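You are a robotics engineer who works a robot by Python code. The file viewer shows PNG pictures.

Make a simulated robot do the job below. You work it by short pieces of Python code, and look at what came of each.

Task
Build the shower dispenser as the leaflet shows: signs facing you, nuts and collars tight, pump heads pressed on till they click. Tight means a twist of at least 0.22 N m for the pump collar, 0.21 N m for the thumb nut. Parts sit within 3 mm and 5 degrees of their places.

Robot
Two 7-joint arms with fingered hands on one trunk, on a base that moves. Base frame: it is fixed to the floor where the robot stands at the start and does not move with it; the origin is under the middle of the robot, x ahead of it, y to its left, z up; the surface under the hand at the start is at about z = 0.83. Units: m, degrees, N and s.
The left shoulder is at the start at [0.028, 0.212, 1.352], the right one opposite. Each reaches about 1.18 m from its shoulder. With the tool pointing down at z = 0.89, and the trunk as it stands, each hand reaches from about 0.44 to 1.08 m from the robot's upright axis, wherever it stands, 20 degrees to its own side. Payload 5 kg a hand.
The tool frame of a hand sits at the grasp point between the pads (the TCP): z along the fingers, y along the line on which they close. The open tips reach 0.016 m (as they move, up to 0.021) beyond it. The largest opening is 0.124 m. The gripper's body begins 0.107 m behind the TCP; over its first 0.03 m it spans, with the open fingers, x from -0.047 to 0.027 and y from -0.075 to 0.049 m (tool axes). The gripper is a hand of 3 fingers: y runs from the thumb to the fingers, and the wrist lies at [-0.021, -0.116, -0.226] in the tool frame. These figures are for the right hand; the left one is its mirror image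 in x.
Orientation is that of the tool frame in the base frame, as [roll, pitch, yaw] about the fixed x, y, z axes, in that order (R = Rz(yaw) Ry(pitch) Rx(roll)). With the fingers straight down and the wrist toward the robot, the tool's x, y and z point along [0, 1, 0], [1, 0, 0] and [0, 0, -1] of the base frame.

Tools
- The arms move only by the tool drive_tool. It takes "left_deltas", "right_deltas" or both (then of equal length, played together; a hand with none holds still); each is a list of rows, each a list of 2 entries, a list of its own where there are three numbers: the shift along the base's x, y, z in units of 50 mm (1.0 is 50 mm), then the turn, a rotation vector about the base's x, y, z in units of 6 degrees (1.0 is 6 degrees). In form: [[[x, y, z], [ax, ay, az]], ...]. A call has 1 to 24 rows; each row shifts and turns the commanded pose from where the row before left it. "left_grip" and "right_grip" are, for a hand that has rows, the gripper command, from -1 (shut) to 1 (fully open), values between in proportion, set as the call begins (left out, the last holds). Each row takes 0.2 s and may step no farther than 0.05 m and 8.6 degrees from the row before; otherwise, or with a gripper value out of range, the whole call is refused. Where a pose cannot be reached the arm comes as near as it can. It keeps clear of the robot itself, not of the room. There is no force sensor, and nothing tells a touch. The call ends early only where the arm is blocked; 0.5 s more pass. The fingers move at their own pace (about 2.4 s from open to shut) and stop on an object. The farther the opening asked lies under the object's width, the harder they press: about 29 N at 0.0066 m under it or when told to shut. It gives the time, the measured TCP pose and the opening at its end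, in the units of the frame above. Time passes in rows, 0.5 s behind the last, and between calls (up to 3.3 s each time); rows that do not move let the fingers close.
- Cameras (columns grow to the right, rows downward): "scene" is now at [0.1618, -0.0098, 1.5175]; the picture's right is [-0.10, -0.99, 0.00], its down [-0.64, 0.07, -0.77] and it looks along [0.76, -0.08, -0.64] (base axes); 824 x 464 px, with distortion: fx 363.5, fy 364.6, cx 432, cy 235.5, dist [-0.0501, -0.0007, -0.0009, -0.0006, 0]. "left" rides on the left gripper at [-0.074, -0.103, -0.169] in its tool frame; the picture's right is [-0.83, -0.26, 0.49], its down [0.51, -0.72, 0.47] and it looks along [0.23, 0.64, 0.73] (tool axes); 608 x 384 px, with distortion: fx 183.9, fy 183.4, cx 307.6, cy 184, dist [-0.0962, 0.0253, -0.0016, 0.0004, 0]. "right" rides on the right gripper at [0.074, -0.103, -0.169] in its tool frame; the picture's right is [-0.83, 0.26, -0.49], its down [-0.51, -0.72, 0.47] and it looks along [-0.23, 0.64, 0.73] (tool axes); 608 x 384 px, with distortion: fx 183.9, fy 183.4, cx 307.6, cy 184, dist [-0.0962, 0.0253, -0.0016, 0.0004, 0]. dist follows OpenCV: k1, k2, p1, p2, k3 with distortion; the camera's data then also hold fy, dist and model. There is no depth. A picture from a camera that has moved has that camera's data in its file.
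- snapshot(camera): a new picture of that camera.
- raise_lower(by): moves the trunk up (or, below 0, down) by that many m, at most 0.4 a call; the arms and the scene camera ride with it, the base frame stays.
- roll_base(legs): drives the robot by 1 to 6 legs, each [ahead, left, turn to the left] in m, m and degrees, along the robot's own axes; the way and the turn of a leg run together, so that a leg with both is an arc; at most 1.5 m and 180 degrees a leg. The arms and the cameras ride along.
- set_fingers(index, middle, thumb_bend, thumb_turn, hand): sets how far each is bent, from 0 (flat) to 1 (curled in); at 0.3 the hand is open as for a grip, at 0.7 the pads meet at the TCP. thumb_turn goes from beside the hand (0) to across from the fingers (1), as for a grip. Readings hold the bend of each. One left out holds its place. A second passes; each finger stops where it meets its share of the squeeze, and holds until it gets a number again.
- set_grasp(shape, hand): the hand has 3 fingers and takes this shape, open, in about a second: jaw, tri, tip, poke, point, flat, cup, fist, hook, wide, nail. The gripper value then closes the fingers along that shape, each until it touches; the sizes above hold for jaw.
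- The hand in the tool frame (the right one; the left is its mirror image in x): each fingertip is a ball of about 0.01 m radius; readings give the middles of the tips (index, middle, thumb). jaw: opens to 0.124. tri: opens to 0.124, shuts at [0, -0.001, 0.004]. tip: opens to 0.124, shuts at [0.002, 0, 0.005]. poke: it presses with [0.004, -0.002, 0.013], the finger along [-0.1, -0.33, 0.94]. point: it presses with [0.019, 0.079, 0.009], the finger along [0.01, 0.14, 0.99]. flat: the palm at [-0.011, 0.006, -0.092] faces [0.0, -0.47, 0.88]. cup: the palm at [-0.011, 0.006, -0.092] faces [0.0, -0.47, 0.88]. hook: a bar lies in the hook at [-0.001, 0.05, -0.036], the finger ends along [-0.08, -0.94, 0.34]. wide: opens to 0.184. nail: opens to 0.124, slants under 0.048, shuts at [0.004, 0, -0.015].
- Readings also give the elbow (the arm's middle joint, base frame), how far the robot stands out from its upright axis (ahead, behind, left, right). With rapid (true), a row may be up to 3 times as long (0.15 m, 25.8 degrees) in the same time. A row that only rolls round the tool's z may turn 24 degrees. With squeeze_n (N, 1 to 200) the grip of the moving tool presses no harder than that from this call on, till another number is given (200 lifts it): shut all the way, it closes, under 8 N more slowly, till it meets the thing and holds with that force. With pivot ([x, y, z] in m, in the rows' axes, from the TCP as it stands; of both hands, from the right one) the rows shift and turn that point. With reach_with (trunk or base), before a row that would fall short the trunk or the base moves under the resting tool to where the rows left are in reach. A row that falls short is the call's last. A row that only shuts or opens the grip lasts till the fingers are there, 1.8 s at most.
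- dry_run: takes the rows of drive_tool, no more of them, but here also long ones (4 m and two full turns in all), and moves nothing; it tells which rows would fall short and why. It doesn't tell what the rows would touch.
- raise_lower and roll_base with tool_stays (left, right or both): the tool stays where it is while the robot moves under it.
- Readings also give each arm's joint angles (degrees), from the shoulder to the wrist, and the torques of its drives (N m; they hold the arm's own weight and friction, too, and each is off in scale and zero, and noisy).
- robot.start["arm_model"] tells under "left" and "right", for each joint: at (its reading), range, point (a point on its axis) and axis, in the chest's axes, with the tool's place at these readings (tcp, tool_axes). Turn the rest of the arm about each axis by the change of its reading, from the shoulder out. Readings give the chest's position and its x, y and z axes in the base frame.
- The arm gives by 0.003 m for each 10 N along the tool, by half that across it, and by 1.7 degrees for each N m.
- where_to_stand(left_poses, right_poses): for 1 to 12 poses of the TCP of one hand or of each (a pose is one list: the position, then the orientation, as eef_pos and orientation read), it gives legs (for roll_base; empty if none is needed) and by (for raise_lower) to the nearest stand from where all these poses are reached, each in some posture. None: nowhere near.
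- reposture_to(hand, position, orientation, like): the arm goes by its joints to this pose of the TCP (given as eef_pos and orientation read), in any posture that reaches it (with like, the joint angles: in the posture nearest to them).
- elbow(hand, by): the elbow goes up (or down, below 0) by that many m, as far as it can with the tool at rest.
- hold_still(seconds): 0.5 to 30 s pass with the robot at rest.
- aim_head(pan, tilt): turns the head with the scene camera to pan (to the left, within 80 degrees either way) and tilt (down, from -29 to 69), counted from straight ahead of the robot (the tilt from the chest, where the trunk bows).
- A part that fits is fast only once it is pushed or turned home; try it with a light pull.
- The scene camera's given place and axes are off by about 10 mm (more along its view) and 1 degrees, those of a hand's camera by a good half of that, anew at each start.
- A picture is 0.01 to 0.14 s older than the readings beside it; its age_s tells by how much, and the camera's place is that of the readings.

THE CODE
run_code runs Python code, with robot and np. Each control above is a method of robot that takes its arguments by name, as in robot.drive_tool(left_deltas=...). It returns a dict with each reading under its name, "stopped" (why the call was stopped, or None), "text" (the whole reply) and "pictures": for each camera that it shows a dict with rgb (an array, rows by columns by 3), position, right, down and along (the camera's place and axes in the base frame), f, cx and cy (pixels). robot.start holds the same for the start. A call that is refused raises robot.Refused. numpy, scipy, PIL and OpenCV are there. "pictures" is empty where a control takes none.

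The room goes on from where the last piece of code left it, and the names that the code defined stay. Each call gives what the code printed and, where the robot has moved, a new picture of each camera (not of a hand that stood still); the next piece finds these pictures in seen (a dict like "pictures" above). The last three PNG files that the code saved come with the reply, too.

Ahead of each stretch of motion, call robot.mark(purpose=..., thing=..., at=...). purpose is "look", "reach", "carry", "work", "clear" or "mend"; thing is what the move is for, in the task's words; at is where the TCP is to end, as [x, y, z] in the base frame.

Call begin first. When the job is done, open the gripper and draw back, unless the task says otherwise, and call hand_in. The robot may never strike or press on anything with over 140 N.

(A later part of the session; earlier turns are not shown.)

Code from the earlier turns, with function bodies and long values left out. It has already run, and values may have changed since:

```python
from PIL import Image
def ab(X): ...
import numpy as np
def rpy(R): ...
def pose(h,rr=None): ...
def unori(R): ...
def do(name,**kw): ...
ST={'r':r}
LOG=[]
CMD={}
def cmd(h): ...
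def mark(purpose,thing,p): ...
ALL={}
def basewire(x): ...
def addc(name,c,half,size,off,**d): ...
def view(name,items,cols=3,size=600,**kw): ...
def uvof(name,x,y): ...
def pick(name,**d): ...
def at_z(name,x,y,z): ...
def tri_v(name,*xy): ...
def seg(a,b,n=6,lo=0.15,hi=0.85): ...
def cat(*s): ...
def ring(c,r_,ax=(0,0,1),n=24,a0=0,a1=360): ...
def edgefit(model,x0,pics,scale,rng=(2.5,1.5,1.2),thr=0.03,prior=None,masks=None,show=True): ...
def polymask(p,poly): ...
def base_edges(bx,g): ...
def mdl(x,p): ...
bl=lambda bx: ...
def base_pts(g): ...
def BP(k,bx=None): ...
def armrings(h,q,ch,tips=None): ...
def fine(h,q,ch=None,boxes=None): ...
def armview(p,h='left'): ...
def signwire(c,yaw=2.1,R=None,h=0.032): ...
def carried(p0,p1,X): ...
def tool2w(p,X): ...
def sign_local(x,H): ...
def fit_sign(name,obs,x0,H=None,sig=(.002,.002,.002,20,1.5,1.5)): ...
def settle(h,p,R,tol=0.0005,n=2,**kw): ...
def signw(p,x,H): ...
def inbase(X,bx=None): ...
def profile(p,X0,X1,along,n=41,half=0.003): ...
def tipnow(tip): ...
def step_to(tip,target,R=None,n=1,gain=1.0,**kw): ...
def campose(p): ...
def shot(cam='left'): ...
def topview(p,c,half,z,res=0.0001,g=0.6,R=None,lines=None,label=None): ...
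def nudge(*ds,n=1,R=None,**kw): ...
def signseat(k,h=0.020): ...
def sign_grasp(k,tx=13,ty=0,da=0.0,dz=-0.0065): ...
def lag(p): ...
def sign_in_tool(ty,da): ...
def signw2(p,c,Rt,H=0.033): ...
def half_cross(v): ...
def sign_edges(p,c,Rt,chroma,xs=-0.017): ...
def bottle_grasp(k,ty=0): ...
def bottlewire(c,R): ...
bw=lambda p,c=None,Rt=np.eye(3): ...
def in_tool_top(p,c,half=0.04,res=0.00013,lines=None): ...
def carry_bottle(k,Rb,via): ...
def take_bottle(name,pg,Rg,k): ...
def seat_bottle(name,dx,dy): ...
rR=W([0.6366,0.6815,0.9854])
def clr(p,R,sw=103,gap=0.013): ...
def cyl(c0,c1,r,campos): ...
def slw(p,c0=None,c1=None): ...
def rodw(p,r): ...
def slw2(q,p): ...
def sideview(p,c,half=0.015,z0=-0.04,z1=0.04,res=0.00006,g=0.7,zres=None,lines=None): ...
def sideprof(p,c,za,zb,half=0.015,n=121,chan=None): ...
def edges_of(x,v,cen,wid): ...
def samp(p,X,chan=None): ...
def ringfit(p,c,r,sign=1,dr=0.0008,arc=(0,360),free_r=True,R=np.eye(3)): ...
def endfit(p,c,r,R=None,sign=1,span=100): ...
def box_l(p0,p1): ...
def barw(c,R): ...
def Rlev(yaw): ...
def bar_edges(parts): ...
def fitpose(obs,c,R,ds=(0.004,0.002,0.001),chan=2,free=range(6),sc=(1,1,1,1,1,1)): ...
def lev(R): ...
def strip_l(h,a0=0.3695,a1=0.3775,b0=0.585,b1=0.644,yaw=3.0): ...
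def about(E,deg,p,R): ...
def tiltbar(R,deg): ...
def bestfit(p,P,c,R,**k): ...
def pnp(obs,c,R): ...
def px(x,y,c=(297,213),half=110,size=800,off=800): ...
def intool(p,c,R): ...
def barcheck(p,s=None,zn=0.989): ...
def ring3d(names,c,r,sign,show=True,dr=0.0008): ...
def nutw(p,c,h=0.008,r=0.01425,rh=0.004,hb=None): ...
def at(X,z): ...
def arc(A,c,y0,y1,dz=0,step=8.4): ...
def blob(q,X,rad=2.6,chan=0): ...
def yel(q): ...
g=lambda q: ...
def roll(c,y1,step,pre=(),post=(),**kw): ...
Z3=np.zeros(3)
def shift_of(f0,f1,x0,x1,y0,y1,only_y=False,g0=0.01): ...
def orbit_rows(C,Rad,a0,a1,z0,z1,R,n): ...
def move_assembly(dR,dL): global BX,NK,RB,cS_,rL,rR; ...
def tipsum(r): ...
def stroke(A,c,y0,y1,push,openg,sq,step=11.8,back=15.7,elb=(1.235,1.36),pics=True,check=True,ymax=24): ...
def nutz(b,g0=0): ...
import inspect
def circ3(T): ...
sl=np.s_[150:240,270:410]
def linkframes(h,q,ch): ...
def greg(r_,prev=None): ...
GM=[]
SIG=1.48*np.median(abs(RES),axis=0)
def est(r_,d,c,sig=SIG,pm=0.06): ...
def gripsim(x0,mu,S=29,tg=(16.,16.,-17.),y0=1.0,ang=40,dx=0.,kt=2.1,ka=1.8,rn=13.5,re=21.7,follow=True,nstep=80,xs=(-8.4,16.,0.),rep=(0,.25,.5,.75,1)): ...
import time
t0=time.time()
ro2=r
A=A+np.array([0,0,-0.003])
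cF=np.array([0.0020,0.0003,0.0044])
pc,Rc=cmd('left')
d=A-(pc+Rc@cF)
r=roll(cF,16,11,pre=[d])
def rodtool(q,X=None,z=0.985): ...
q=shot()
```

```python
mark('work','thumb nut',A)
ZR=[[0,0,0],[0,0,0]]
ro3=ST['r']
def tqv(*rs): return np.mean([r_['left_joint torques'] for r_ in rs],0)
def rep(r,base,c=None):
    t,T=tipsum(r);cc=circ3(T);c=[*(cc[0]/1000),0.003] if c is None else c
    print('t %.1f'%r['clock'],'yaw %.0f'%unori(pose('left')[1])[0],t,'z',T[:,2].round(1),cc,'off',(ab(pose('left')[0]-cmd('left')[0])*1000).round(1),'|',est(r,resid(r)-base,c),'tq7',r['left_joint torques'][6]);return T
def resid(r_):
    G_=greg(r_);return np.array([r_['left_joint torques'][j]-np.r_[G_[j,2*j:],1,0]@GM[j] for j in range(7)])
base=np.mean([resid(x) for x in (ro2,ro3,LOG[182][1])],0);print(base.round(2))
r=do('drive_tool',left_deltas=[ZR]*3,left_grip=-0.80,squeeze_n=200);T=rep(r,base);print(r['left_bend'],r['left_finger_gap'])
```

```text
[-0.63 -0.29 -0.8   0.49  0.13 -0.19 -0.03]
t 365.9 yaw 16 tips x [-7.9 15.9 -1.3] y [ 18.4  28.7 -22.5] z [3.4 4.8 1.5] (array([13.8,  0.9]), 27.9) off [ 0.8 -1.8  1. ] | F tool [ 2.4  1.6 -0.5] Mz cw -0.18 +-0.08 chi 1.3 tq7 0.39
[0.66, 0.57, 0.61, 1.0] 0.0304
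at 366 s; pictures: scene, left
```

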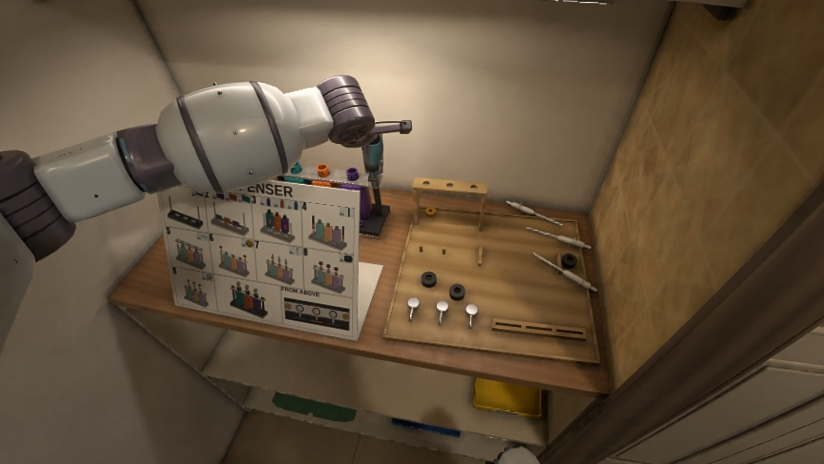

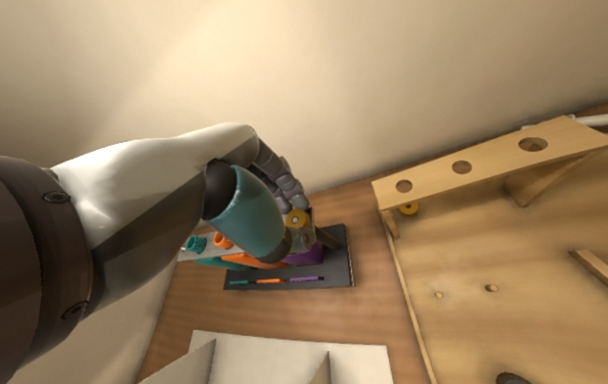

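```python
mark('mend','thumb nut',A+[0,0,0.006])
A=A+np.array([0,0,0.006]);cF=np.array([0.0030,0.0013,0.0044]);pc,Rc=cmd('left');d=A-(pc+Rc@cF)
rows=[ZR,[(d/0.05).tolist(),[0,0,0]]]
r=do('drive_tool',left_deltas=rows,left_grip=-0.45);CMD['left']=type(CMD['left'])((pc+d,Rc));T=rep(r,base,[0.003,0,0.003]);ro4=r
base=np.mean([resid(x) for x in (ro2,ro3,LOG[182][1],ro4)],0)
mark('work','thumb nut',A)
r=do('drive_tool',left_deltas=[ZR]*3,left_grip=-0.80,squeeze_n=200);T=rep(r,base);print(r['left_bend'],r['left_finger_gap'],ab(pose('left')[0]))
```

```text
t 367.1 yaw 16 tips x [-9.1 16.5 -0.1] y [ 26.9  26.  -27.7] z [5.  4.2 4. ] (array([2.8, 0.8]), 28.7) off [ 2.1 -2.  -0.1] | F tool [-0.4  1.7  0. ] Mz cw -0.07 +-0.08 chi 0.0 tq7 0.44
t 368.8 yaw 16 tips x [-8.3 15.9 -0.6] y [ 16.   17.1 -19. ] z [3.9 5.2 4. ] (array([4.5, 0.5]), 20.1) off [-1.1 -1.7 -1. ] | F tool [ 2.4  2.7 -2.1] Mz cw -0.08 +-0.08 chi 4.1 tq7 0.4
[0.67, 0.65, 0.63, 1.0] 0.0187 [0.6317 0.6872 0.9888]
at 369 s; pictures: scene, left
```

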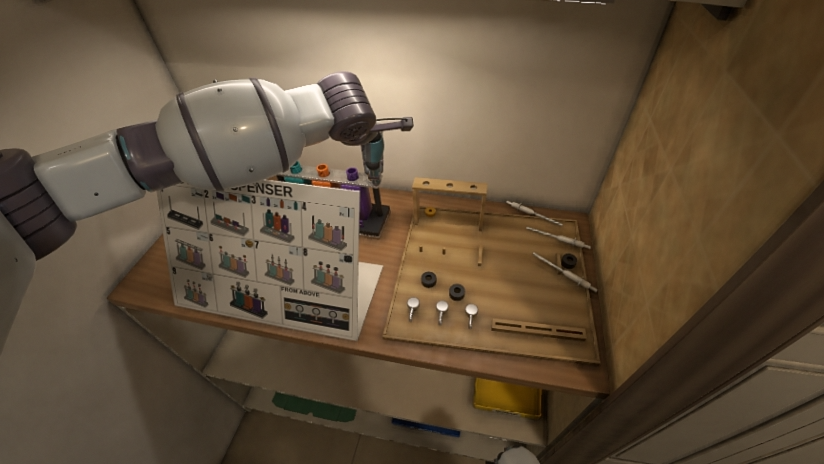

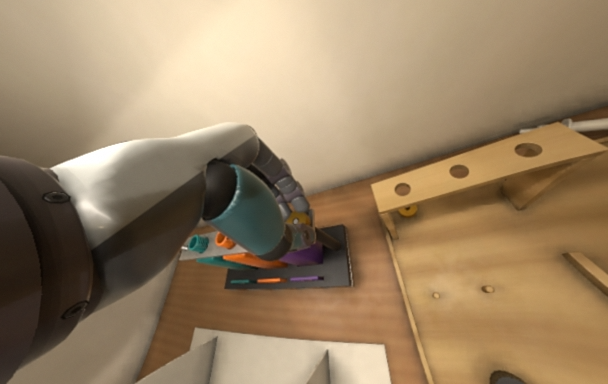

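```python
r=roll(cF,-12,7);T=rep(r,base);print(r['left_bend'],r['left_finger_gap'],r['left_joint torques'])
q=shot();s=shot('scene');print(nutz(s,4))
Image.fromarray(q['rgb'][170:260,250:340]).resize((720,720),Image.LANCZOS).save('a.png')
```

```text
t 370.0 yaw -11 tips x [-9.8 15.9 -4.7] y [ 14.9  17.1 -19. ] z [4.  5.2 2.8] (array([ 4.4, -0.3]), 20.8) off [-1.3 -0.5  1. ] | F tool [ 6.2  3.1 -2.9] Mz cw 0.18 +-0.09 chi 5.3 tq7 0.01
[0.68, 0.65, 0.64, 1.0] 0.0166 [41.65, 8.27, 24.48, -0.26, -2.08, 0.39, 0.01]
(array([ 4.89, -2.59,  0.34, -1.15]), 6.58)
at 370 s; pictures: scene, left, a.png
```

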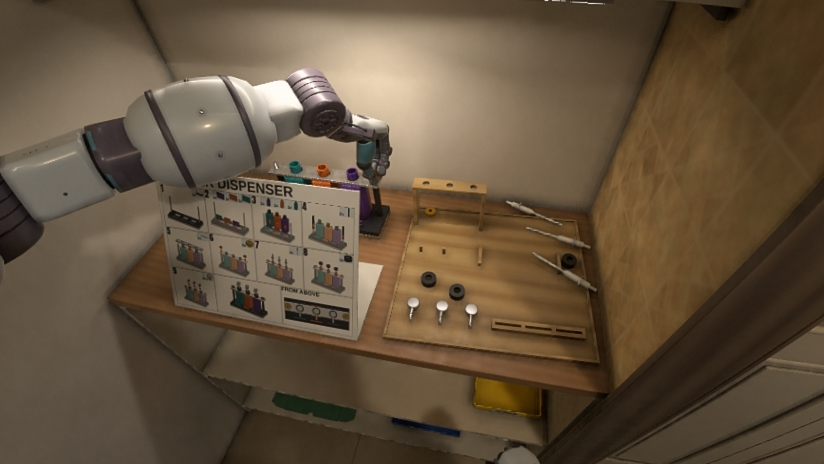

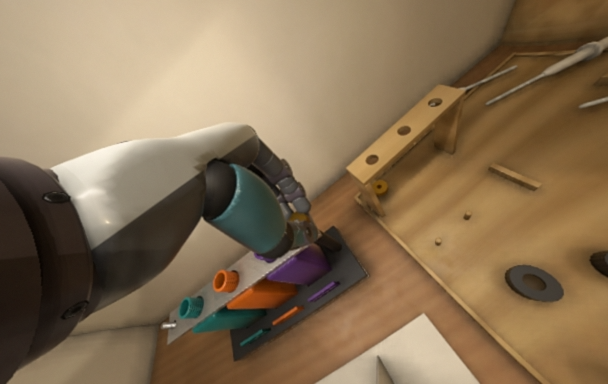

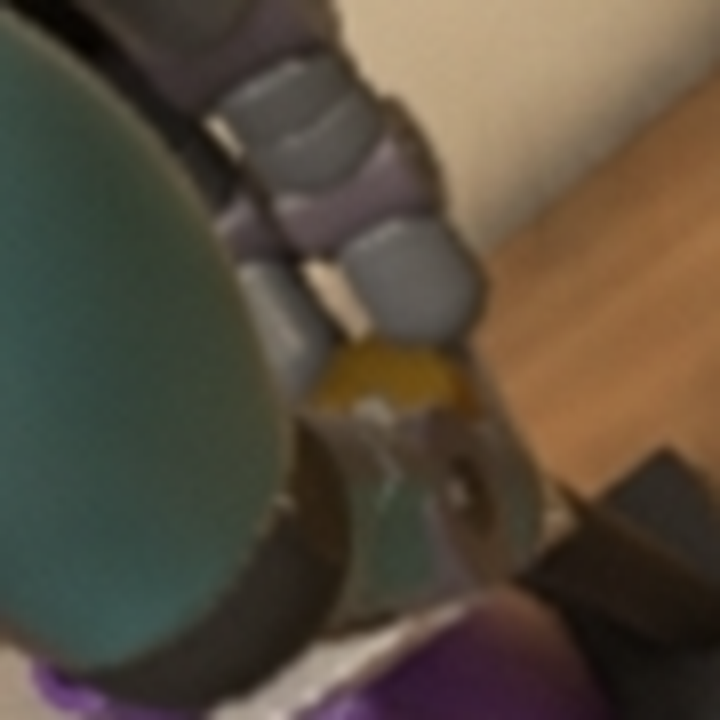

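```python
r=roll(cF,-32,7);T=rep(r,base);print(r['left_bend'],r['left_finger_gap'],r['left_joint torques']);rT=r
q=shot();s=shot('scene')
a_,b_=ALL['S64'],s
print('rod/base',shift_of(g(a_)[sl],g(b_)[sl],100,122,65,88),'leaflet',shift_of(g(a_)[sl],g(b_)[sl],30,80,58,85))
```

```text
t 371.2 yaw -31 tips x [-7.9 15.9 -3.9] y [ 13.9  17.1 -18.2] z [4.3 5.2 2.6] (array([ 6.2, -0.6]), 20.2) off [-3.3 -3.1  0.4] | F tool [8.6 1.9 0.1] Mz cw 0.20 +-0.09 chi 14.7 tq7 -0.17
[0.69, 0.64, 0.64, 1.0] 0.0177 [41.43, 8.71, 23.0, -2.72, -2.12, 0.64, -0.17]
rod/base [-0.2711  0.0288] leaflet [-0.4487 -0.0383]
at 371 s; pictures: scene, left
```

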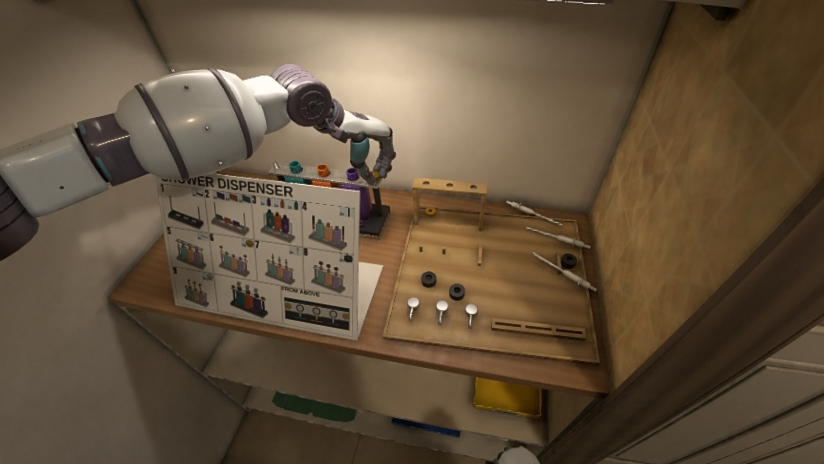

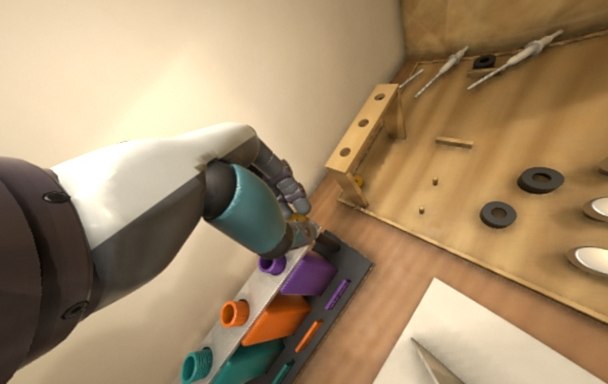

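```python
rs=[rT]
for k in range(2):
    r=do('hold_still',seconds=0.5);T=rep(r,base);rs.append(r);print(r['left_joint torques'])
```

```text
t 371.7 yaw -31 tips x [-9.3 15.9 -3.9] y [ 13.   17.1 -18.2] z [3.2 5.2 2.6] (array([ 5.8, -0.5]), 20.2) off [-3.5 -3.3  0.2] | F tool [ 9.4  2.8 -0.7] Mz cw 0.17 +-0.09 chi 3.4 tq7 -0.16
[42.61, 9.61, 23.21, -2.36, -2.43, 0.97, -0.16]
t 372.2 yaw -32 tips x [-9.5 17.1 -2.6] y [ 12.4  18.5 -16.7] z [3.5 5.1 2.9] (array([7.1, 1. ]), 20.2) off [-3.4 -4.7  0.5] | F tool [10.2  3.2 -0.9] Mz cw 0.34 +-0.10 chi 10.5 tq7 -0.32
[42.13, 9.65, 24.47, -3.0, -2.55, 1.06, -0.32]
at 372 s; pictures: scene
```

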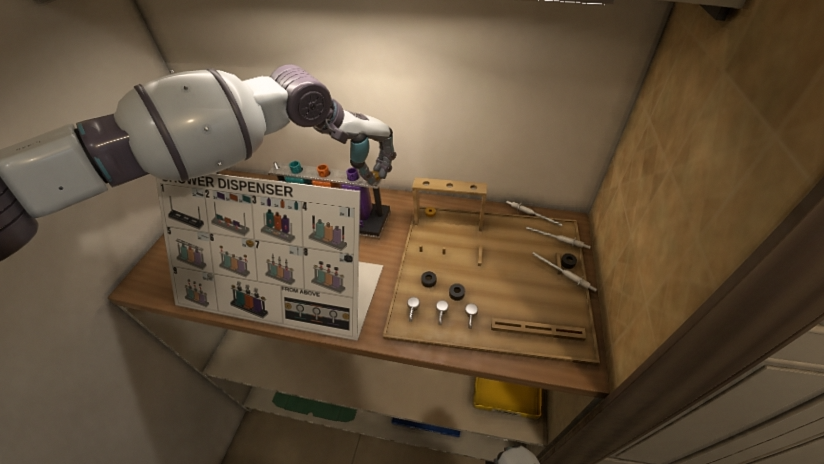

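```python
src=inspect.getsource(gripsim).replace('def gripsim(','def gripsim2(').replace('cap=np.array([S/2,S/2,S])','cap=np.array(caps,float)').replace('follow=True','caps=(29,14.5,29)');exec(src)
for mu,kt in ((0.4,2.5),(0.47,4),(0.8,4)):
  for x0 in (-7,-5.5,-4,-2):
    o=gripsim2(x0,mu,29,(17,27,-17),y0=0.5,ang=40,nstep=40,kt=kt);print(mu,kt,x0,'T',o[::5,1].round(2),'Fx',o[::5,2].round(0),'end',o[-1,3:].round(1))
for mu,kt in ((0.47,4),(0.6,4),(0.47,2.5),(0.35,4)):
    o=gripsim(3.5,mu,29,(10,16.5,-15),y0=0.5,ang=48,nstep=48,kt=kt);print('3 fingers',mu,kt,o[[0,28,48]].round(2).tolist(),o[:,1].max().round(2))
```

```text
0.4 2.5 -7 T [0.15 0.16 0.11 0.08 0.08 0.08 0.09 0.11 0.11] Fx [ -0.  -2.  -4.  -6.  -8. -10. -11. -12. -13.] end [-14.   18.2  27.    1.2 -17.4]
0.4 2.5 -5.5 T [0.15 0.24 0.24 0.17 0.12 0.11 0.11 0.12 0.13] Fx [  0.  -1.  -3.  -6.  -8. -10. -11. -13. -14.] end [-13.4  18.4  27.    1.5 -17.5]
0.4 2.5 -4 T [0.15 0.24 0.29 0.25 0.21 0.19 0.17 0.15 0.13] Fx [ 0. -1. -1.  2.  4.  6.  8. 10. 11.] end [  2.3  19.5  27.   -2.9 -18.9]
0.4 2.5 -2 T [0.15 0.2  0.17 0.15 0.13 0.11 0.09 0.08 0.09] Fx [ 0.  0.  2.  4.  6.  8.  9. 11. 12.] end [  4.4  18.7  27.   -2.7 -18. ]
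0.47 4 -7 T [0.15 0.24 0.19 0.16 0.13 0.11 0.11 0.12 0.13] Fx [ -0.  -1.  -3.  -6.  -8.  -9. -11. -12. -13.] end [-14.4  18.2  27.    0.6 -17.4]
0.47 4 -5.5 T [0.15 0.28 0.3  0.24 0.2  0.17 0.15 0.14 0.15] Fx [  0.  -1.  -2.  -5.  -7.  -9. -11. -13. -14.] end [-13.4  18.7  27.    0.9 -17.6]
0.47 4 -4 T [0.15 0.28 0.35 0.31 0.26 0.24 0.22 0.19 0.17] Fx [ 0. -1. -0.  2.  4.  6.  9. 10. 12.] end [  2.8  19.4  27.   -2.3 -18.7]
0.47 4 -2 T [0.15 0.26 0.22 0.19 0.17 0.15 0.13 0.12 0.12] Fx [ 0. -0.  2.  4.  6.  8. 10. 11. 12.] end [  4.9  18.5  27.   -2.2 -17.9]
0.8 4 -7 T [0.15 0.28 0.4  0.51 0.36 0.31 0.25 0.2  0.18] Fx [ -0.  -1.  -1.  -2.  -5.  -8. -10. -12. -14.] end [-14.6  18.3  27.    0.1 -17.4]
0.8 4 -5.5 T [0.15 0.28 0.4  0.52 0.63 0.45 0.37 0.32 0.26] Fx [  0.  -1.  -1.  -2.  -3.  -6.  -9. -11. -14.] end [-13.   19.2  27.   -0.1 -18. ]
0.8 4 -4 T [0.15 0.28 0.4  0.52 0.63 0.56 0.45 0.39 0.36] Fx [ 0. -1. -1. -2. -3.  0.  4.  7.  9.] end [  0.9  20.1  27.   -4.  -19.6]
0.8 4 -2 T [0.15 0.28 0.39 0.51 0.41 0.34 0.31 0.26 0.22] Fx [ 0. -1. -1. -2.  2.  4.  7.  9. 11.] end [  4.   19.1  27.   -3.  -18.2]
3 fingers 0.47 4 [[0.0, -0.07, -0.06, 3.47, 18.97, 18.48, -0.05, -19.25], [28.0, 0.32, 1.01, 4.06, 18.95, 17.5, -5.12, -16.97], [48.0, 0.28, 6.11, 6.88, 14.91, 17.98, -6.16, -16.17]] 0.33
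3 fingers 0.6 4 [[0.0, -0.07, -0.09, 3.45, 19.08, 18.57, -0.07, -19.3], [28.0, 0.4, 0.25, 3.65, 19.37, 17.17, -5.48, -16.94], [48.0, 0.37, 4.96, 6.25, 15.87, 17.63, -6.72, -16.05]] 0.42
3 fingers 0.47 2.5 [[0.0, -0.07, -0.06, 3.47, 18.97, 18.48, -0.06, -19.25], [28.0, 0.23, -0.22, 3.39, 19.21, 17.28, -5.97, -17.11], [48.0, 0.21, 3.8, 5.6, 16.25, 17.61, -7.6, -16.08]] 0.24
3 fingers 0.35 4 [[0.0, -0.07, -0.05, 3.47, 18.87, 18.37, -0.05, -19.2], [28.0, 0.23, 2.17, 4.69, 18.02, 17.84, -4.56, -17.24], [48.0, 0.18, 7.63, 7.73, 13.4, 18.34, -5.41, -16.33]] 0.23
at 372 s; pictures: none, as the robot has not moved
```

```python
import itertools
t0=time.time();res=[]
for x0,ti,tm,tt,dx in itertools.product((1.5,3.5,5.5),(16.5,14),(16,12),(-17,-14.5),(0,5)):
    o=gripsim(x0,0.35,29,(ti,tm,tt),y0=0.5,ang=48,nstep=24,kt=4,dx=dx);k=o[:,1].argmax();res.append((o[k,1].round(2),x0,ti,tm,tt,dx,o[k,0].round(),o[k,2].round(1),o[k,3:].round(1).tolist(),o[-1,1].round(2),o[-1,2].round(1)))
    if time.time()-t0>50:break
for x in sorted(res,reverse=True): print(*x)
```

```text
0.39 1.5 16.5 12 -14.5 5 48.0 -8.9 [1.6, 20.6, 12.8, -5.6, -17.7] 0.39 -8.9
0.39 1.5 14 12 -14.5 5 48.0 -8.9 [1.6, 20.6, 12.8, -5.6, -17.7] 0.39 -8.9
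0.38 3.5 16.5 12 -14.5 0 48.0 1.4 [4.3, 17.3, 14.3, -8.5, -16.2] 0.38 1.4
0.38 3.5 16.5 12 -17 0 48.0 -1.3 [2.8, 18.1, 13.2, -6.7, -18.4] 0.38 -1.3
0.37 3.5 14 12 -14.5 0 40.0 0.6 [3.8, 17.6, 14.3, -7.5, -17.1] 0.35 2.1
0.36 1.5 16.5 12 -14.5 0 48.0 -2.6 [0.1, 21.1, 12.5, -4.7, -18.5] 0.36 -2.6
0.36 1.5 16.5 12 -17 5 32.0 -7.1 [0.9, 20.7, 12.6, -4.7, -18.4] 0.36 -9.4
0.36 1.5 16.5 12 -17 0 48.0 -2.6 [0.1, 21.1, 12.5, -4.6, -18.6] 0.36 -2.6
0.36 1.5 14 12 -14.5 0 48.0 -2.6 [0.1, 21.1, 12.5, -4.7, -18.5] 0.36 -2.6
0.36 1.5 14 12 -17 5 32.0 -7.1 [0.9, 20.7, 12.6, -4.7, -18.4] 0.36 -9.4
0.36 1.5 14 12 -17 0 48.0 -2.6 [0.1, 21.1, 12.5, -4.6, -18.6] 0.36 -2.6
0.34 3.5 14 12 -17 0 38.0 1.1 [4.1, 16.9, 14.5, -6.7, -18.2] 0.33 3.1
0.31 3.5 16.5 12 -14.5 5 46.0 -4.9 [5.6, 16.9, 15.9, -7.0, -16.2] 0.31 -5.0
0.3 3.5 16.5 12 -17 5 36.0 -4.3 [4.9, 17.0, 15.6, -5.7, -18.0] 0.3 -6.1
0.3 3.5 14 12 -14.5 5 30.0 -4.5 [4.1, 17.8, 15.5, -5.4, -17.8] 0.26 -3.5
0.29 3.5 14 12 -17 5 30.0 -4.1 [4.3, 17.4, 15.5, -5.2, -18.3] 0.26 -2.5
0.28 1.5 16.5 16 -14.5 0 38.0 4.1 [3.8, 19.2, 17.2, -5.6, -16.8] 0.27 6.2
0.28 1.5 14 16 -14.5 0 38.0 4.1 [3.8, 19.2, 17.2, -5.6, -16.8] 0.27 6.2
0.27 3.5 16.5 16 -14.5 0 48.0 4.6 [6.0, 16.8, 17.8, -6.9, -15.6] 0.27 4.6
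0.26 1.5 16.5 16 -17 0 36.0 4.7 [4.1, 18.2, 17.1, -5.0, -18.1] 0.26 5.8
0.26 1.5 14 16 -17 0 36.0 4.7 [4.1, 18.2, 17.1, -5.0, -18.1] 0.25 6.9
0.25 3.5 16.5 16 -17 0 34.0 3.0 [5.2, 17.1, 17.4, -5.0, -18.0] 0.25 3.0
0.25 1.5 16.5 16 -14.5 5 32.0 -1.8 [3.8, 19.3, 17.3, -4.5, -17.3] 0.24 -1.1
0.25 1.5 14 16 -14.5 5 32.0 -1.8 [3.8, 19.3, 17.3, -4.5, -17.3] 0.23 -0.9
0.24 5.5 16.5 16 -14.5 0 40.0 2.4 [6.8, 16.5, 18.4, -6.3, -15.5] 0.2 5.4
0.24 5.5 16.5 16 -17 0 48.0 0.2 [5.6, 16.8, 17.5, -4.8, -17.9] 0.24 0.2
0.24 5.5 16.5 12 -14.5 0 40.0 2.4 [6.8, 16.5, 18.4, -6.3, -15.5] 0.2 5.4
0.24 5.5 16.5 12 -17 0 48.0 0.0 [5.5, 16.8, 17.3, -4.9, -17.9] 0.24 0.0
0.24 3.5 16.5 16 -14.5 5 46.0 -2.9 [6.7, 16.6, 18.1, -6.0, -15.6] 0.23 -2.6
0.24 3.5 14 16 -14.5 0 30.0 2.2 [4.7, 17.7, 17.4, -4.9, -17.5] 0.22 6.0
0.24 3.5 14 16 -17 0 40.0 5.1 [6.3, 15.3, 17.5, -5.3, -17.9] 0.23 6.3
0.24 1.5 16.5 16 -17 5 44.0 -0.6 [5.7, 16.7, 17.5, -4.8, -17.9] 0.23 -1.2
0.23 3.5 16.5 16 -17 5 36.0 -2.3 [6.0, 16.6, 17.6, -4.7, -17.9] 0.2 -2.0
0.23 1.5 14 16 -17 5 32.0 -1.1 [4.2, 18.4, 17.2, -4.1, -18.1] 0.23 0.2
0.22 3.5 14 16 -14.5 5 24.0 -2.5 [4.6, 17.9, 17.4, -3.9, -17.9] 0.19 -1.3
0.21 5.5 14 16 -14.5 0 46.0 4.6 [8.0, 14.0, 18.4, -6.2, -15.5] 0.2 5.2
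0.21 5.5 14 16 -17 0 36.0 3.5 [7.5, 14.1, 17.9, -5.0, -17.7] 0.21 3.5
0.21 5.5 14 12 -14.5 0 46.0 4.6 [8.0, 14.0, 18.4, -6.2, -15.5] 0.2 5.2
0.21 5.5 14 12 -17 0 36.0 3.5 [7.5, 14.1, 17.9, -5.0, -17.7] 0.21 3.5
0.21 3.5 14 16 -17 5 22.0 -2.4 [4.4, 18.0, 17.3, -3.6, -18.3] 0.17 0.5
0.2 5.5 16.5 16 -14.5 5 34.0 -3.7 [7.0, 16.6, 19.0, -5.2, -15.7] 0.11 -0.1
0.2 5.5 16.5 16 -17 5 24.0 -3.1 [6.2, 16.6, 18.2, -4.0, -17.9] 0.11 2.3
0.2 5.5 16.5 12 -14.5 5 34.0 -3.7 [7.0, 16.6, 19.0, -5.2, -15.7] 0.11 -0.1
0.2 5.5 16.5 12 -17 5 24.0 -3.1 [6.2, 16.6, 18.2, -4.0, -17.9] 0.11 2.3
0.17 5.5 14 16 -17 5 32.0 -1.6 [7.9, 14.0, 18.4, -4.0, -17.8] 0.1 2.4
0.17 5.5 14 12 -17 5 32.0 -1.6 [7.9, 14.0, 18.4, -4.0, -17.8] 0.1 2.4
0.16 5.5 14 16 -14.5 5 40.0 -2.2 [8.4, 14.1, 19.0, -4.9, -15.8] 0.11 -0.3
0.16 5.5 14 12 -14.5 5 40.0 -2.2 [8.4, 14.1, 19.0, -4.9, -15.8] 0.11 -0.3
at 372 s; pictures: none, as the robot has not moved
```

```python
mark('work','thumb nut',A)
cG=np.array([0.0002,0.0013,0.0044]);pc,Rc=cmd('left');d=A-(pc+Rc@cG)
r=roll(cG,18,12.6,pre=[Z3,Z3,d],left_grip=-0.45);T=rep(r,base,[0.001,0,0.003]);ro5=r;print(r['left_elbow'],r['left_bend'])
q=shot();rodtool(q,z=0.9865)
base=np.mean([resid(x) for x in (ro2,ro3,LOG[182][1],ro4,ro5)],0)
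r=do('set_fingers',hand='left',index=0.665,middle=0.70,thumb_bend=0.665);T=rep(r,base);print(r['left_bend'],r['left_finger_gap'])
```

```text
t 375.4 yaw 18 tips x [-9.5 16.1 -0.2] y [ 27.3  26.6 -28.1] z [4.8 5.6 2.7] (array([2.6, 0.8]), 29.1) off [-0.2 -1.2  1.1] | F tool [-0.6  1.1  0.7] Mz cw 0.06 +-0.08 chi 0.5 tq7 0.35
[0.9023, 0.3039, 1.2506] [0.59, 0.59, 0.58, 1.0]
L125 rod [0.6359 0.6862 0.9865] 2.9 0.64 tool [-0.6 -0.   3.5]
t 376.5 yaw 18 tips x [-7.8 15.6 -0.9] y [ 19.   14.3 -20.9] z [6.4 8.  6.1] (array([ 0.5, -0.1]), 20.8) off [-0.  -0.2  2.6] | F tool [-0.  -0.5  3.8] Mz cw -0.04 +-0.08 chi 1.0 tq7 0.34
[0.62, 0.65, 0.68, 1.0] 0.0258
at 377 s; pictures: scene, left
```

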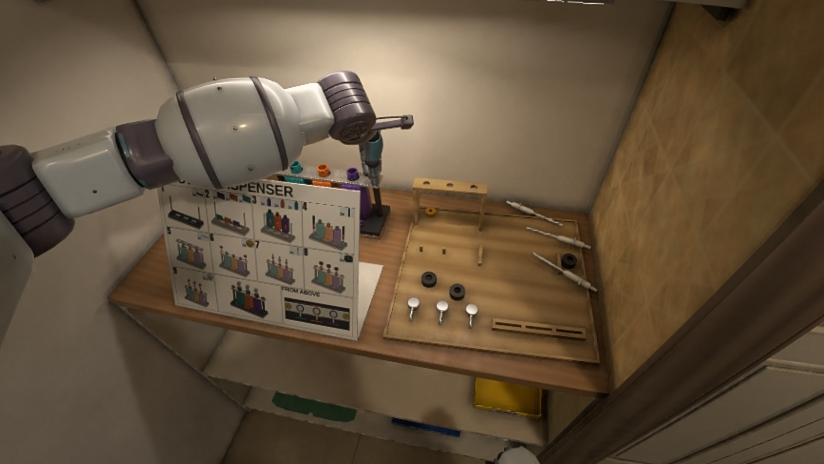

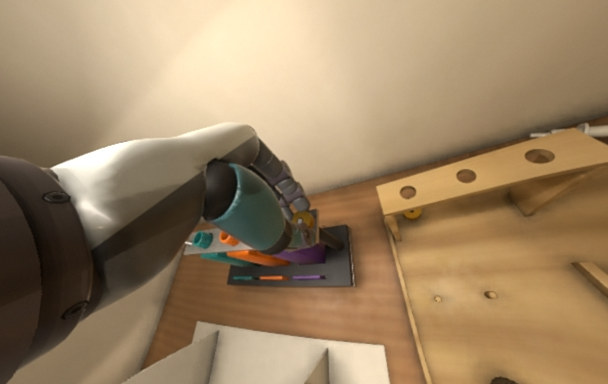

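```python
r=roll(cG,-18,7.2);T=rep(r,base);print(r['left_bend'],r['left_finger_gap'],r['left_joint torques']);rT2=r
```

```text
t 378.0 yaw -17 tips x [-6.7 16.1  2.7] y [ 18.6   5.7 -21.6] z [5.3 5.  2.6] (array([-3.2, -1.8]), 20.7) off [3.  1.3 0.8] | F tool [-7.2 -2.7  0.8] Mz cw 0.22 +-0.09 chi 6.2 tq7 0.45
[0.63, 0.71, 0.63, 1.0] 0.0272 [35.72, -1.39, 20.45, 7.14, 1.34, 0.91, 0.45]
at 378 s; pictures: scene, left
```

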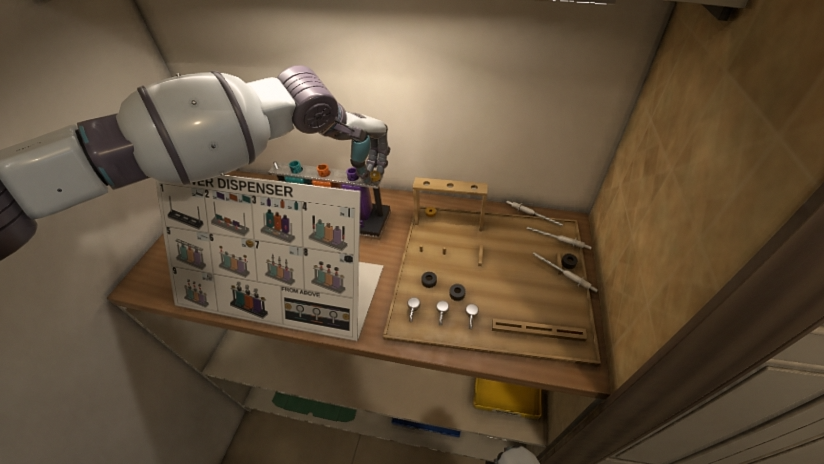

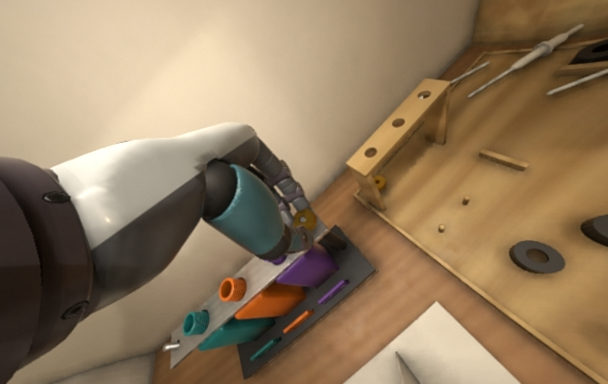

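```python
rs2=[rT2]
for k in range(2):
    r=do('hold_still',seconds=0.5);T=rep(r,base);rs2.append(r);print(r['left_joint torques'],r['left_bend'])
for nm,L_ in (('first',rs),('second',rs2)):
    T=np.array(L_[1]['left_fingertips'])*1000
    print(nm,est(L_[1],np.mean([resid(x) for x in L_],0)-base,[*(circ3(T)[0]/1000),0.004],sig=SIG/1.4))
```

```text
t 378.5 yaw -17 tips x [-7.8 16.8 10.6] y [ 20.3   6.7 -11.9] z [ 6.9  4.9 -1.2] (array([-1.6,  2.5]), 18.9) off [ 4.1 -0.   1.8] | F tool [-8.4 -0.3  4. ] Mz cw 0.12 +-0.09 chi 5.5 tq7 0.55
[34.43, -3.73, 18.97, 7.29, 1.33, 1.05, 0.55] [0.61, 0.7, 0.64, 1.0]
t 379.0 yaw -17 tips x [-7.8 16.8 10.5] y [ 20.3   6.7 -12.7] z [6.9 4.9 0.1] (array([-1.8,  2. ]), 19.2) off [4.  0.1 1.9] | F tool [-8.4 -0.3  4.3] Mz cw 0.03 +-0.09 chi 3.4 tq7 0.63
[34.84, -3.5, 18.13, 7.42, 1.29, 1.03, 0.63] [0.62, 0.7, 0.64, 1.0]
first F tool [ 9.2  2.3 -0.8] Mz cw 0.23 +-0.08 chi 14.1
second F tool [-7.9 -1.1  3. ] Mz cw 0.12 +-0.07 chi 6.0
at 379 s; pictures: scene, left
```

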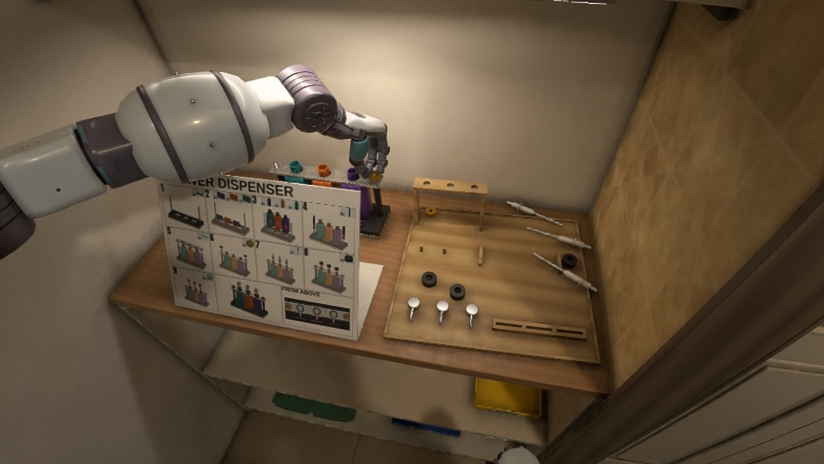

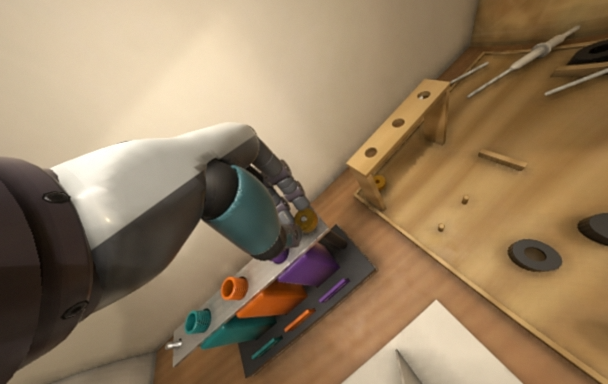

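```python
for mu in (0.3,0.4,0.5):
  for x0 in (0.5,1.5,2.5,3.5):
    o=gripsim(x0,mu,29,(8,8,-12),y0=0.5,ang=48,nstep=24,kt=4);print(mu,x0,'T',o[::4,1].round(2),'Fx',o[::4,2].round(0),'end',o[-1,3:].round(1))
q=shot();Image.fromarray(q['rgb'][170:280,240:350]).resize((880,880),Image.LANCZOS).save('a.png')
```

```text
0.3 0.5 T [-0.08  0.18  0.29  0.3   0.3   0.3   0.3 ] Fx [-0. -1. -2. -3. -5. -6. -7.] end [ -3.2  22.3   8.   -1.9 -18.9]
0.3 1.5 T [-0.09  0.15  0.27  0.3   0.32  0.32  0.33] Fx [ 0. -1. -1. -2. -3. -5. -6.] end [ -1.8  21.8   9.7  -3.1 -18.9]
0.3 2.5 T [-0.08  0.14  0.24  0.3   0.33  0.35  0.36] Fx [ 0. -1. -1. -1. -2. -4. -5.] end [ -0.2  20.9  10.9  -4.7 -18.6]
0.3 3.5 T [-0.07  0.13  0.22  0.26  0.28  0.27  0.25] Fx [-0. -1. -1. -0.  1.  3.  4.] end [  5.9  15.2  16.   -7.  -16.8]
0.4 0.5 T [-0.05  0.2   0.35  0.4   0.4   0.41  0.41] Fx [-1. -2. -2. -3. -4. -6. -6.] end [ -3.   22.4   7.8  -3.4 -18.9]
0.4 1.5 T [-0.07  0.17  0.33  0.4   0.43  0.45  0.46] Fx [-0. -1. -2. -2. -3. -4. -5.] end [ -1.5  22.    9.4  -4.9 -18.5]
0.4 2.5 T [-0.08  0.15  0.3   0.37  0.43  0.47  0.5 ] Fx [-0. -1. -1. -1. -2. -3. -4.] end [  0.4  20.9  10.7  -6.9 -17.6]
0.4 3.5 T [-0.07  0.13  0.28  0.34  0.4   0.45  0.5 ] Fx [-0. -1. -1. -1. -1. -1. -1.] end [  3.2  18.2  12.3  -9.5 -15.9]
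0.5 0.5 T [-0.03  0.22  0.37  0.49  0.52  0.53  0.54] Fx [-1. -2. -2. -3. -4. -5. -6.] end [ -2.7  22.6   7.6  -5.  -18.5]
0.5 1.5 T [-0.05  0.18  0.34  0.48  0.54  0.59  0.61] Fx [-1. -2. -2. -2. -3. -4. -5.] end [ -1.1  22.2   9.   -6.9 -17.6]
0.5 2.5 T [-0.07  0.15  0.32  0.44  0.52  0.6   0.66] Fx [-0. -1. -2. -2. -2. -2. -3.] end [  1.1  20.8  10.4  -9.5 -15.8]
0.5 3.5 T [-0.07  0.14  0.3   0.41  0.48  0.55  0.62] Fx [-0. -1. -1. -2. -2. -2. -2.] end [  2.5  19.2  11.7 -10.  -15.4]
at 379 s; pictures: a.png
```

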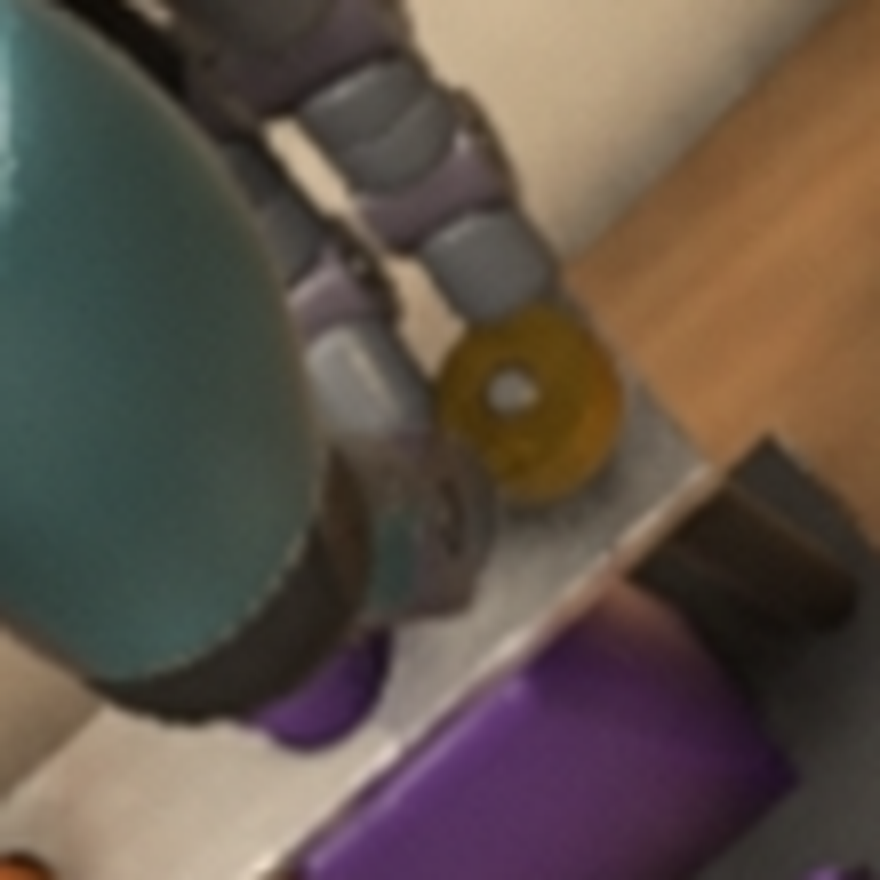

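```python
mark('work','thumb nut',A)
cH=np.array([0.0014,0.0013,0.0044]);A=A+np.array([0,0,-0.0007]);pc,Rc=cmd('left');d=A-(pc+Rc@cH)
r=roll(cH,18,12.6,pre=[Z3,Z3,d],left_grip=-0.45);T=rep(r,base,[0.002,0,0.003]);ro6=r;print(r['left_elbow'],r['left_bend'])
q=shot();rodtool(q,z=0.9865)
base=np.mean([resid(x) for x in (ro2,ro3,LOG[182][1],ro4,ro5,ro6)],0)
r=do('drive_tool',left_deltas=[ZR]*2,left_grip=-0.85,squeeze_n=200);T=rep(r,base);print(r['left_bend'],r['left_finger_gap'])
assert T[:2,1].max()<22.5 and abs(circ3(T)[0][0]-2)<2.2
r=roll(cH,-10,7);T=rep(r,base);print(r['left_bend'],r['left_finger_gap'],r['left_joint torques']);rT3=r
```

```text
t 380.7 yaw 18 tips x [-8.7 16.   0. ] y [ 27.6  26.8 -29. ] z [4.9 5.3 3.7] (array([2.8, 0.4]), 29.5) off [ 0.9 -0.8  1. ] | F tool [-0.7  0.7  0.1] Mz cw 0.07 +-0.08 chi 3.3 tq7 0.37
[0.9012, 0.3056, 1.2541] [0.59, 0.59, 0.58, 1.0]
L127 rod [0.6367 0.6865 0.9865] 2.8 0.62 tool [ 0.2 -0.8  3.4]
t 382.1 yaw 18 tips x [-9.1 16.4 -1.3] y [ 16.7  15.3 -20.5] z [4.8 4.1 3. ] (array([ 2.8, -0.2]), 20.7) off [ 0.2 -0.9  0.6] | F tool [ 1.8  0.8 -0.8] Mz cw -0.10 +-0.08 chi 1.8 tq7 0.38
[0.65, 0.66, 0.62, 1.0] 0.0177
t 383.4 yaw -9 tips x [-7.7 16.3 -5.3] y [ 18.3  15.3 -19.3] z [5.3 3.8 3.7] (array([2.2, 0.1]), 20.8) off [-0.4 -1.3  1.8] | F tool [2.6 0.1 0.1] Mz cw 0.12 +-0.08 chi 1.6 tq7 0.16
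[0.65, 0.68, 0.63, 1.0] 0.0169 [38.12, 5.57, 21.42, 2.14, -1.13, 0.17, 0.16]
at 383 s; pictures: scene, left
```

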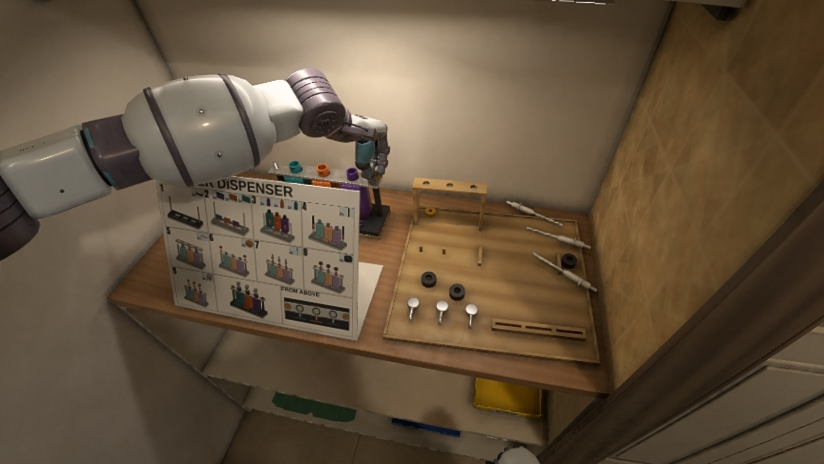

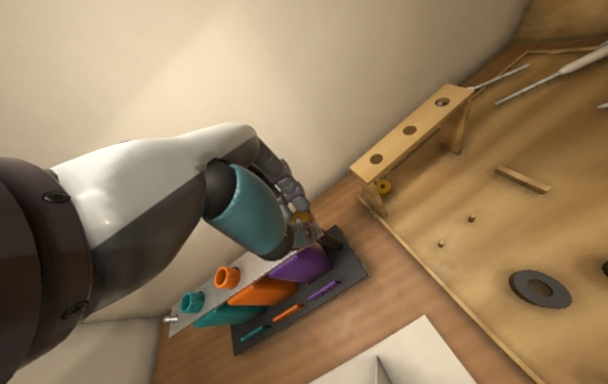

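```python
r=roll(cH,-34,8);T=rep(r,base);print(r['left_bend'],r['left_finger_gap'],r['left_joint torques']);rT4=r
```

```text
t 384.5 yaw -34 tips x [-9.9 17.2 -4.2] y [ 11.3  19.  -17.4] z [2.6 4.6 1.9] (array([ 8. , -0.1]), 21.2) off [-4.3 -3.4  2.3] | F tool [11.2 -0.6 -0.7] Mz cw 0.21 +-0.10 chi 14.2 tq7 -0.31
[0.71, 0.64, 0.64, 1.0] 0.0162 [42.19, 10.86, 23.0, -4.44, -2.74, 0.35, -0.31]
at 385 s; pictures: scene, left
```

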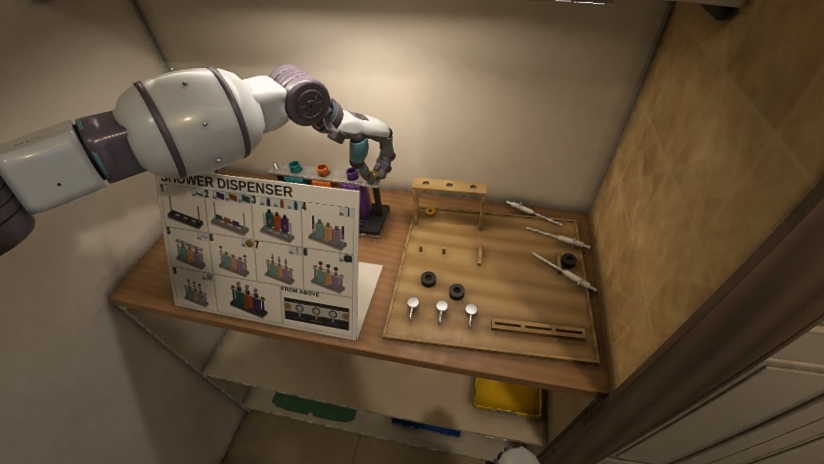

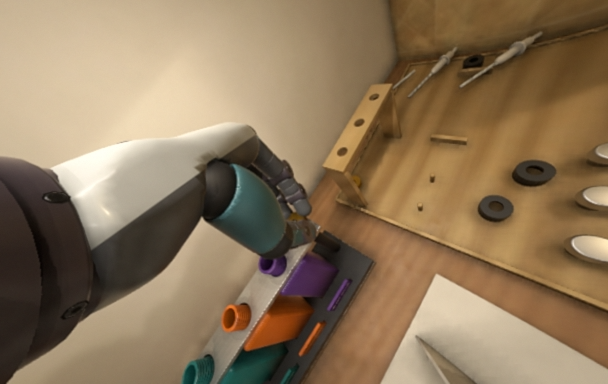

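```python
mark('work','thumb nut',A)
cH=np.array([-0.0016,0.0013,0.0044]);pc,Rc=cmd('left');d=A-(pc+Rc@cH)
r=roll(cH,22,14,pre=[Z3,Z3,Z3,d],left_grip=-0.45);T=rep(r,base,[0.0,0,0.003]);ro7=r;print(r['left_elbow'],r['left_bend'])
q=shot();t_=rodtool(q,z=0.9865);assert -4.5<t_[0]<-1
base=np.mean([resid(x) for x in (ro2,ro3,LOG[182][1],ro4,ro5,ro6,ro7)],0)
r=do('drive_tool',left_deltas=[ZR]*2,left_grip=-0.85,squeeze_n=200);T=rep(r,base);print(r['left_bend'],r['left_finger_gap'])
assert T[:2,1].max()<22.5 and abs(circ3(T)[0][0])<2.5
r=roll(cH,-12,8.5);T=rep(r,base);print(r['left_bend'],r['left_finger_gap'],r['left_joint torques']);rT5=r
```

```text
t 387.8 yaw 22 tips x [-9.2 16.2 -1. ] y [ 27.2  26.5 -28.6] z [4.  4.8 2.6] (array([2.8, 0.5]), 29.3) off [ 1.  -1.9  0.9] | F tool [-0.6  1.7  1.7] Mz cw -0.06 +-0.08 chi 1.2 tq7 0.44
[0.9008, 0.3009, 1.2421] [0.59, 0.59, 0.58, 1.0]
L128 rod [0.6361 0.6892 0.9865] 2.9 0.56 tool [-2.2  2.   4.2]
t 389.4 yaw 22 tips x [-9.9 16.1 -1.2] y [ 21.   15.6 -19. ] z [4.7 4.4 3.6] (array([-0.3,  2.2]), 21.2) off [ 0.6 -2.   1.7] | F tool [ 1.   0.7 -2.7] Mz cw 0.08 +-0.08 chi 1.3 tq7 0.31
[0.63, 0.67, 0.64, 1.0] 0.0181
t 390.6 yaw -11 tips x [-10.   16.1  -5.2] y [ 21.8  11.6 -17.2] z [3.6 3.5 2.8] (array([-2.3,  2.9]), 20.4) off [ 3.3 -3.4  0.4] | F tool [-1.6  4.4 -1.5] Mz cw 0.26 +-0.08 chi 4.5 tq7 0.33
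[0.62, 0.7, 0.64, 1.0] 0.0178 [40.19, 1.42, 24.04, 3.79, -0.8, 1.8, 0.33]
at 391 s; pictures: scene, left
```

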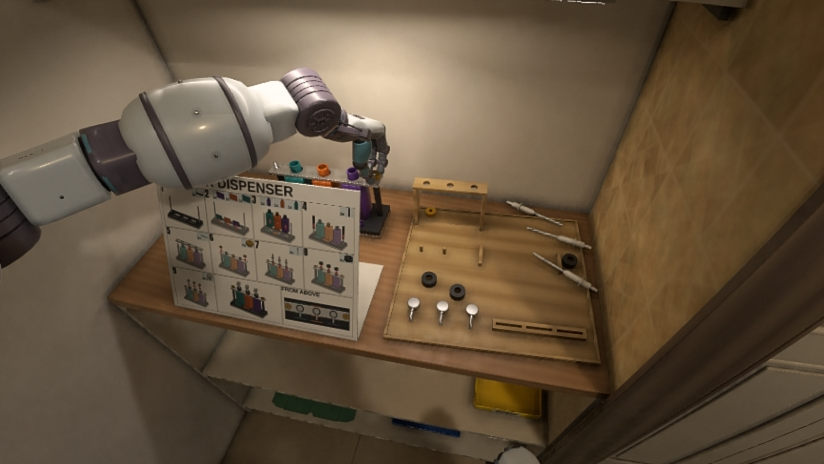

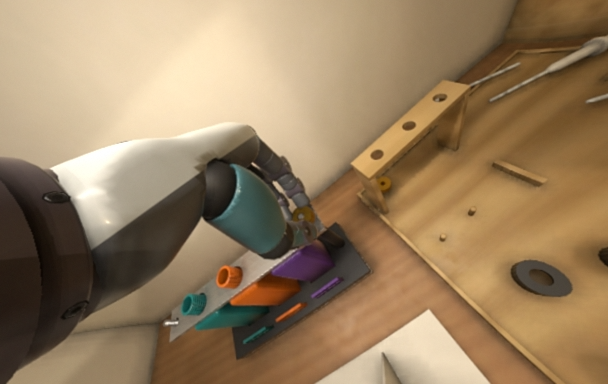

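```python
r=roll(cH,-30,9);T=rep(r,base);print(r['left_bend'],r['left_finger_gap'],r['left_joint torques']);rT6=r
```

```text
t 391.4 yaw -29 tips x [-10.   16.1  -5.6] y [ 21.8  11.6 -17.6] z [3.6 3.5 2.4] (array([-2.4,  2.7]), 20.5) off [ 3.7 -2.3 -0.5] | F tool [-3.4  6.  -1.3] Mz cw 0.50 +-0.09 chi 6.5 tq7 0.25
[0.62, 0.7, 0.64, 1.0] 0.0177 [40.79, -0.39, 23.61, 5.24, 0.29, 2.34, 0.25]
at 391 s; pictures: scene, left
```

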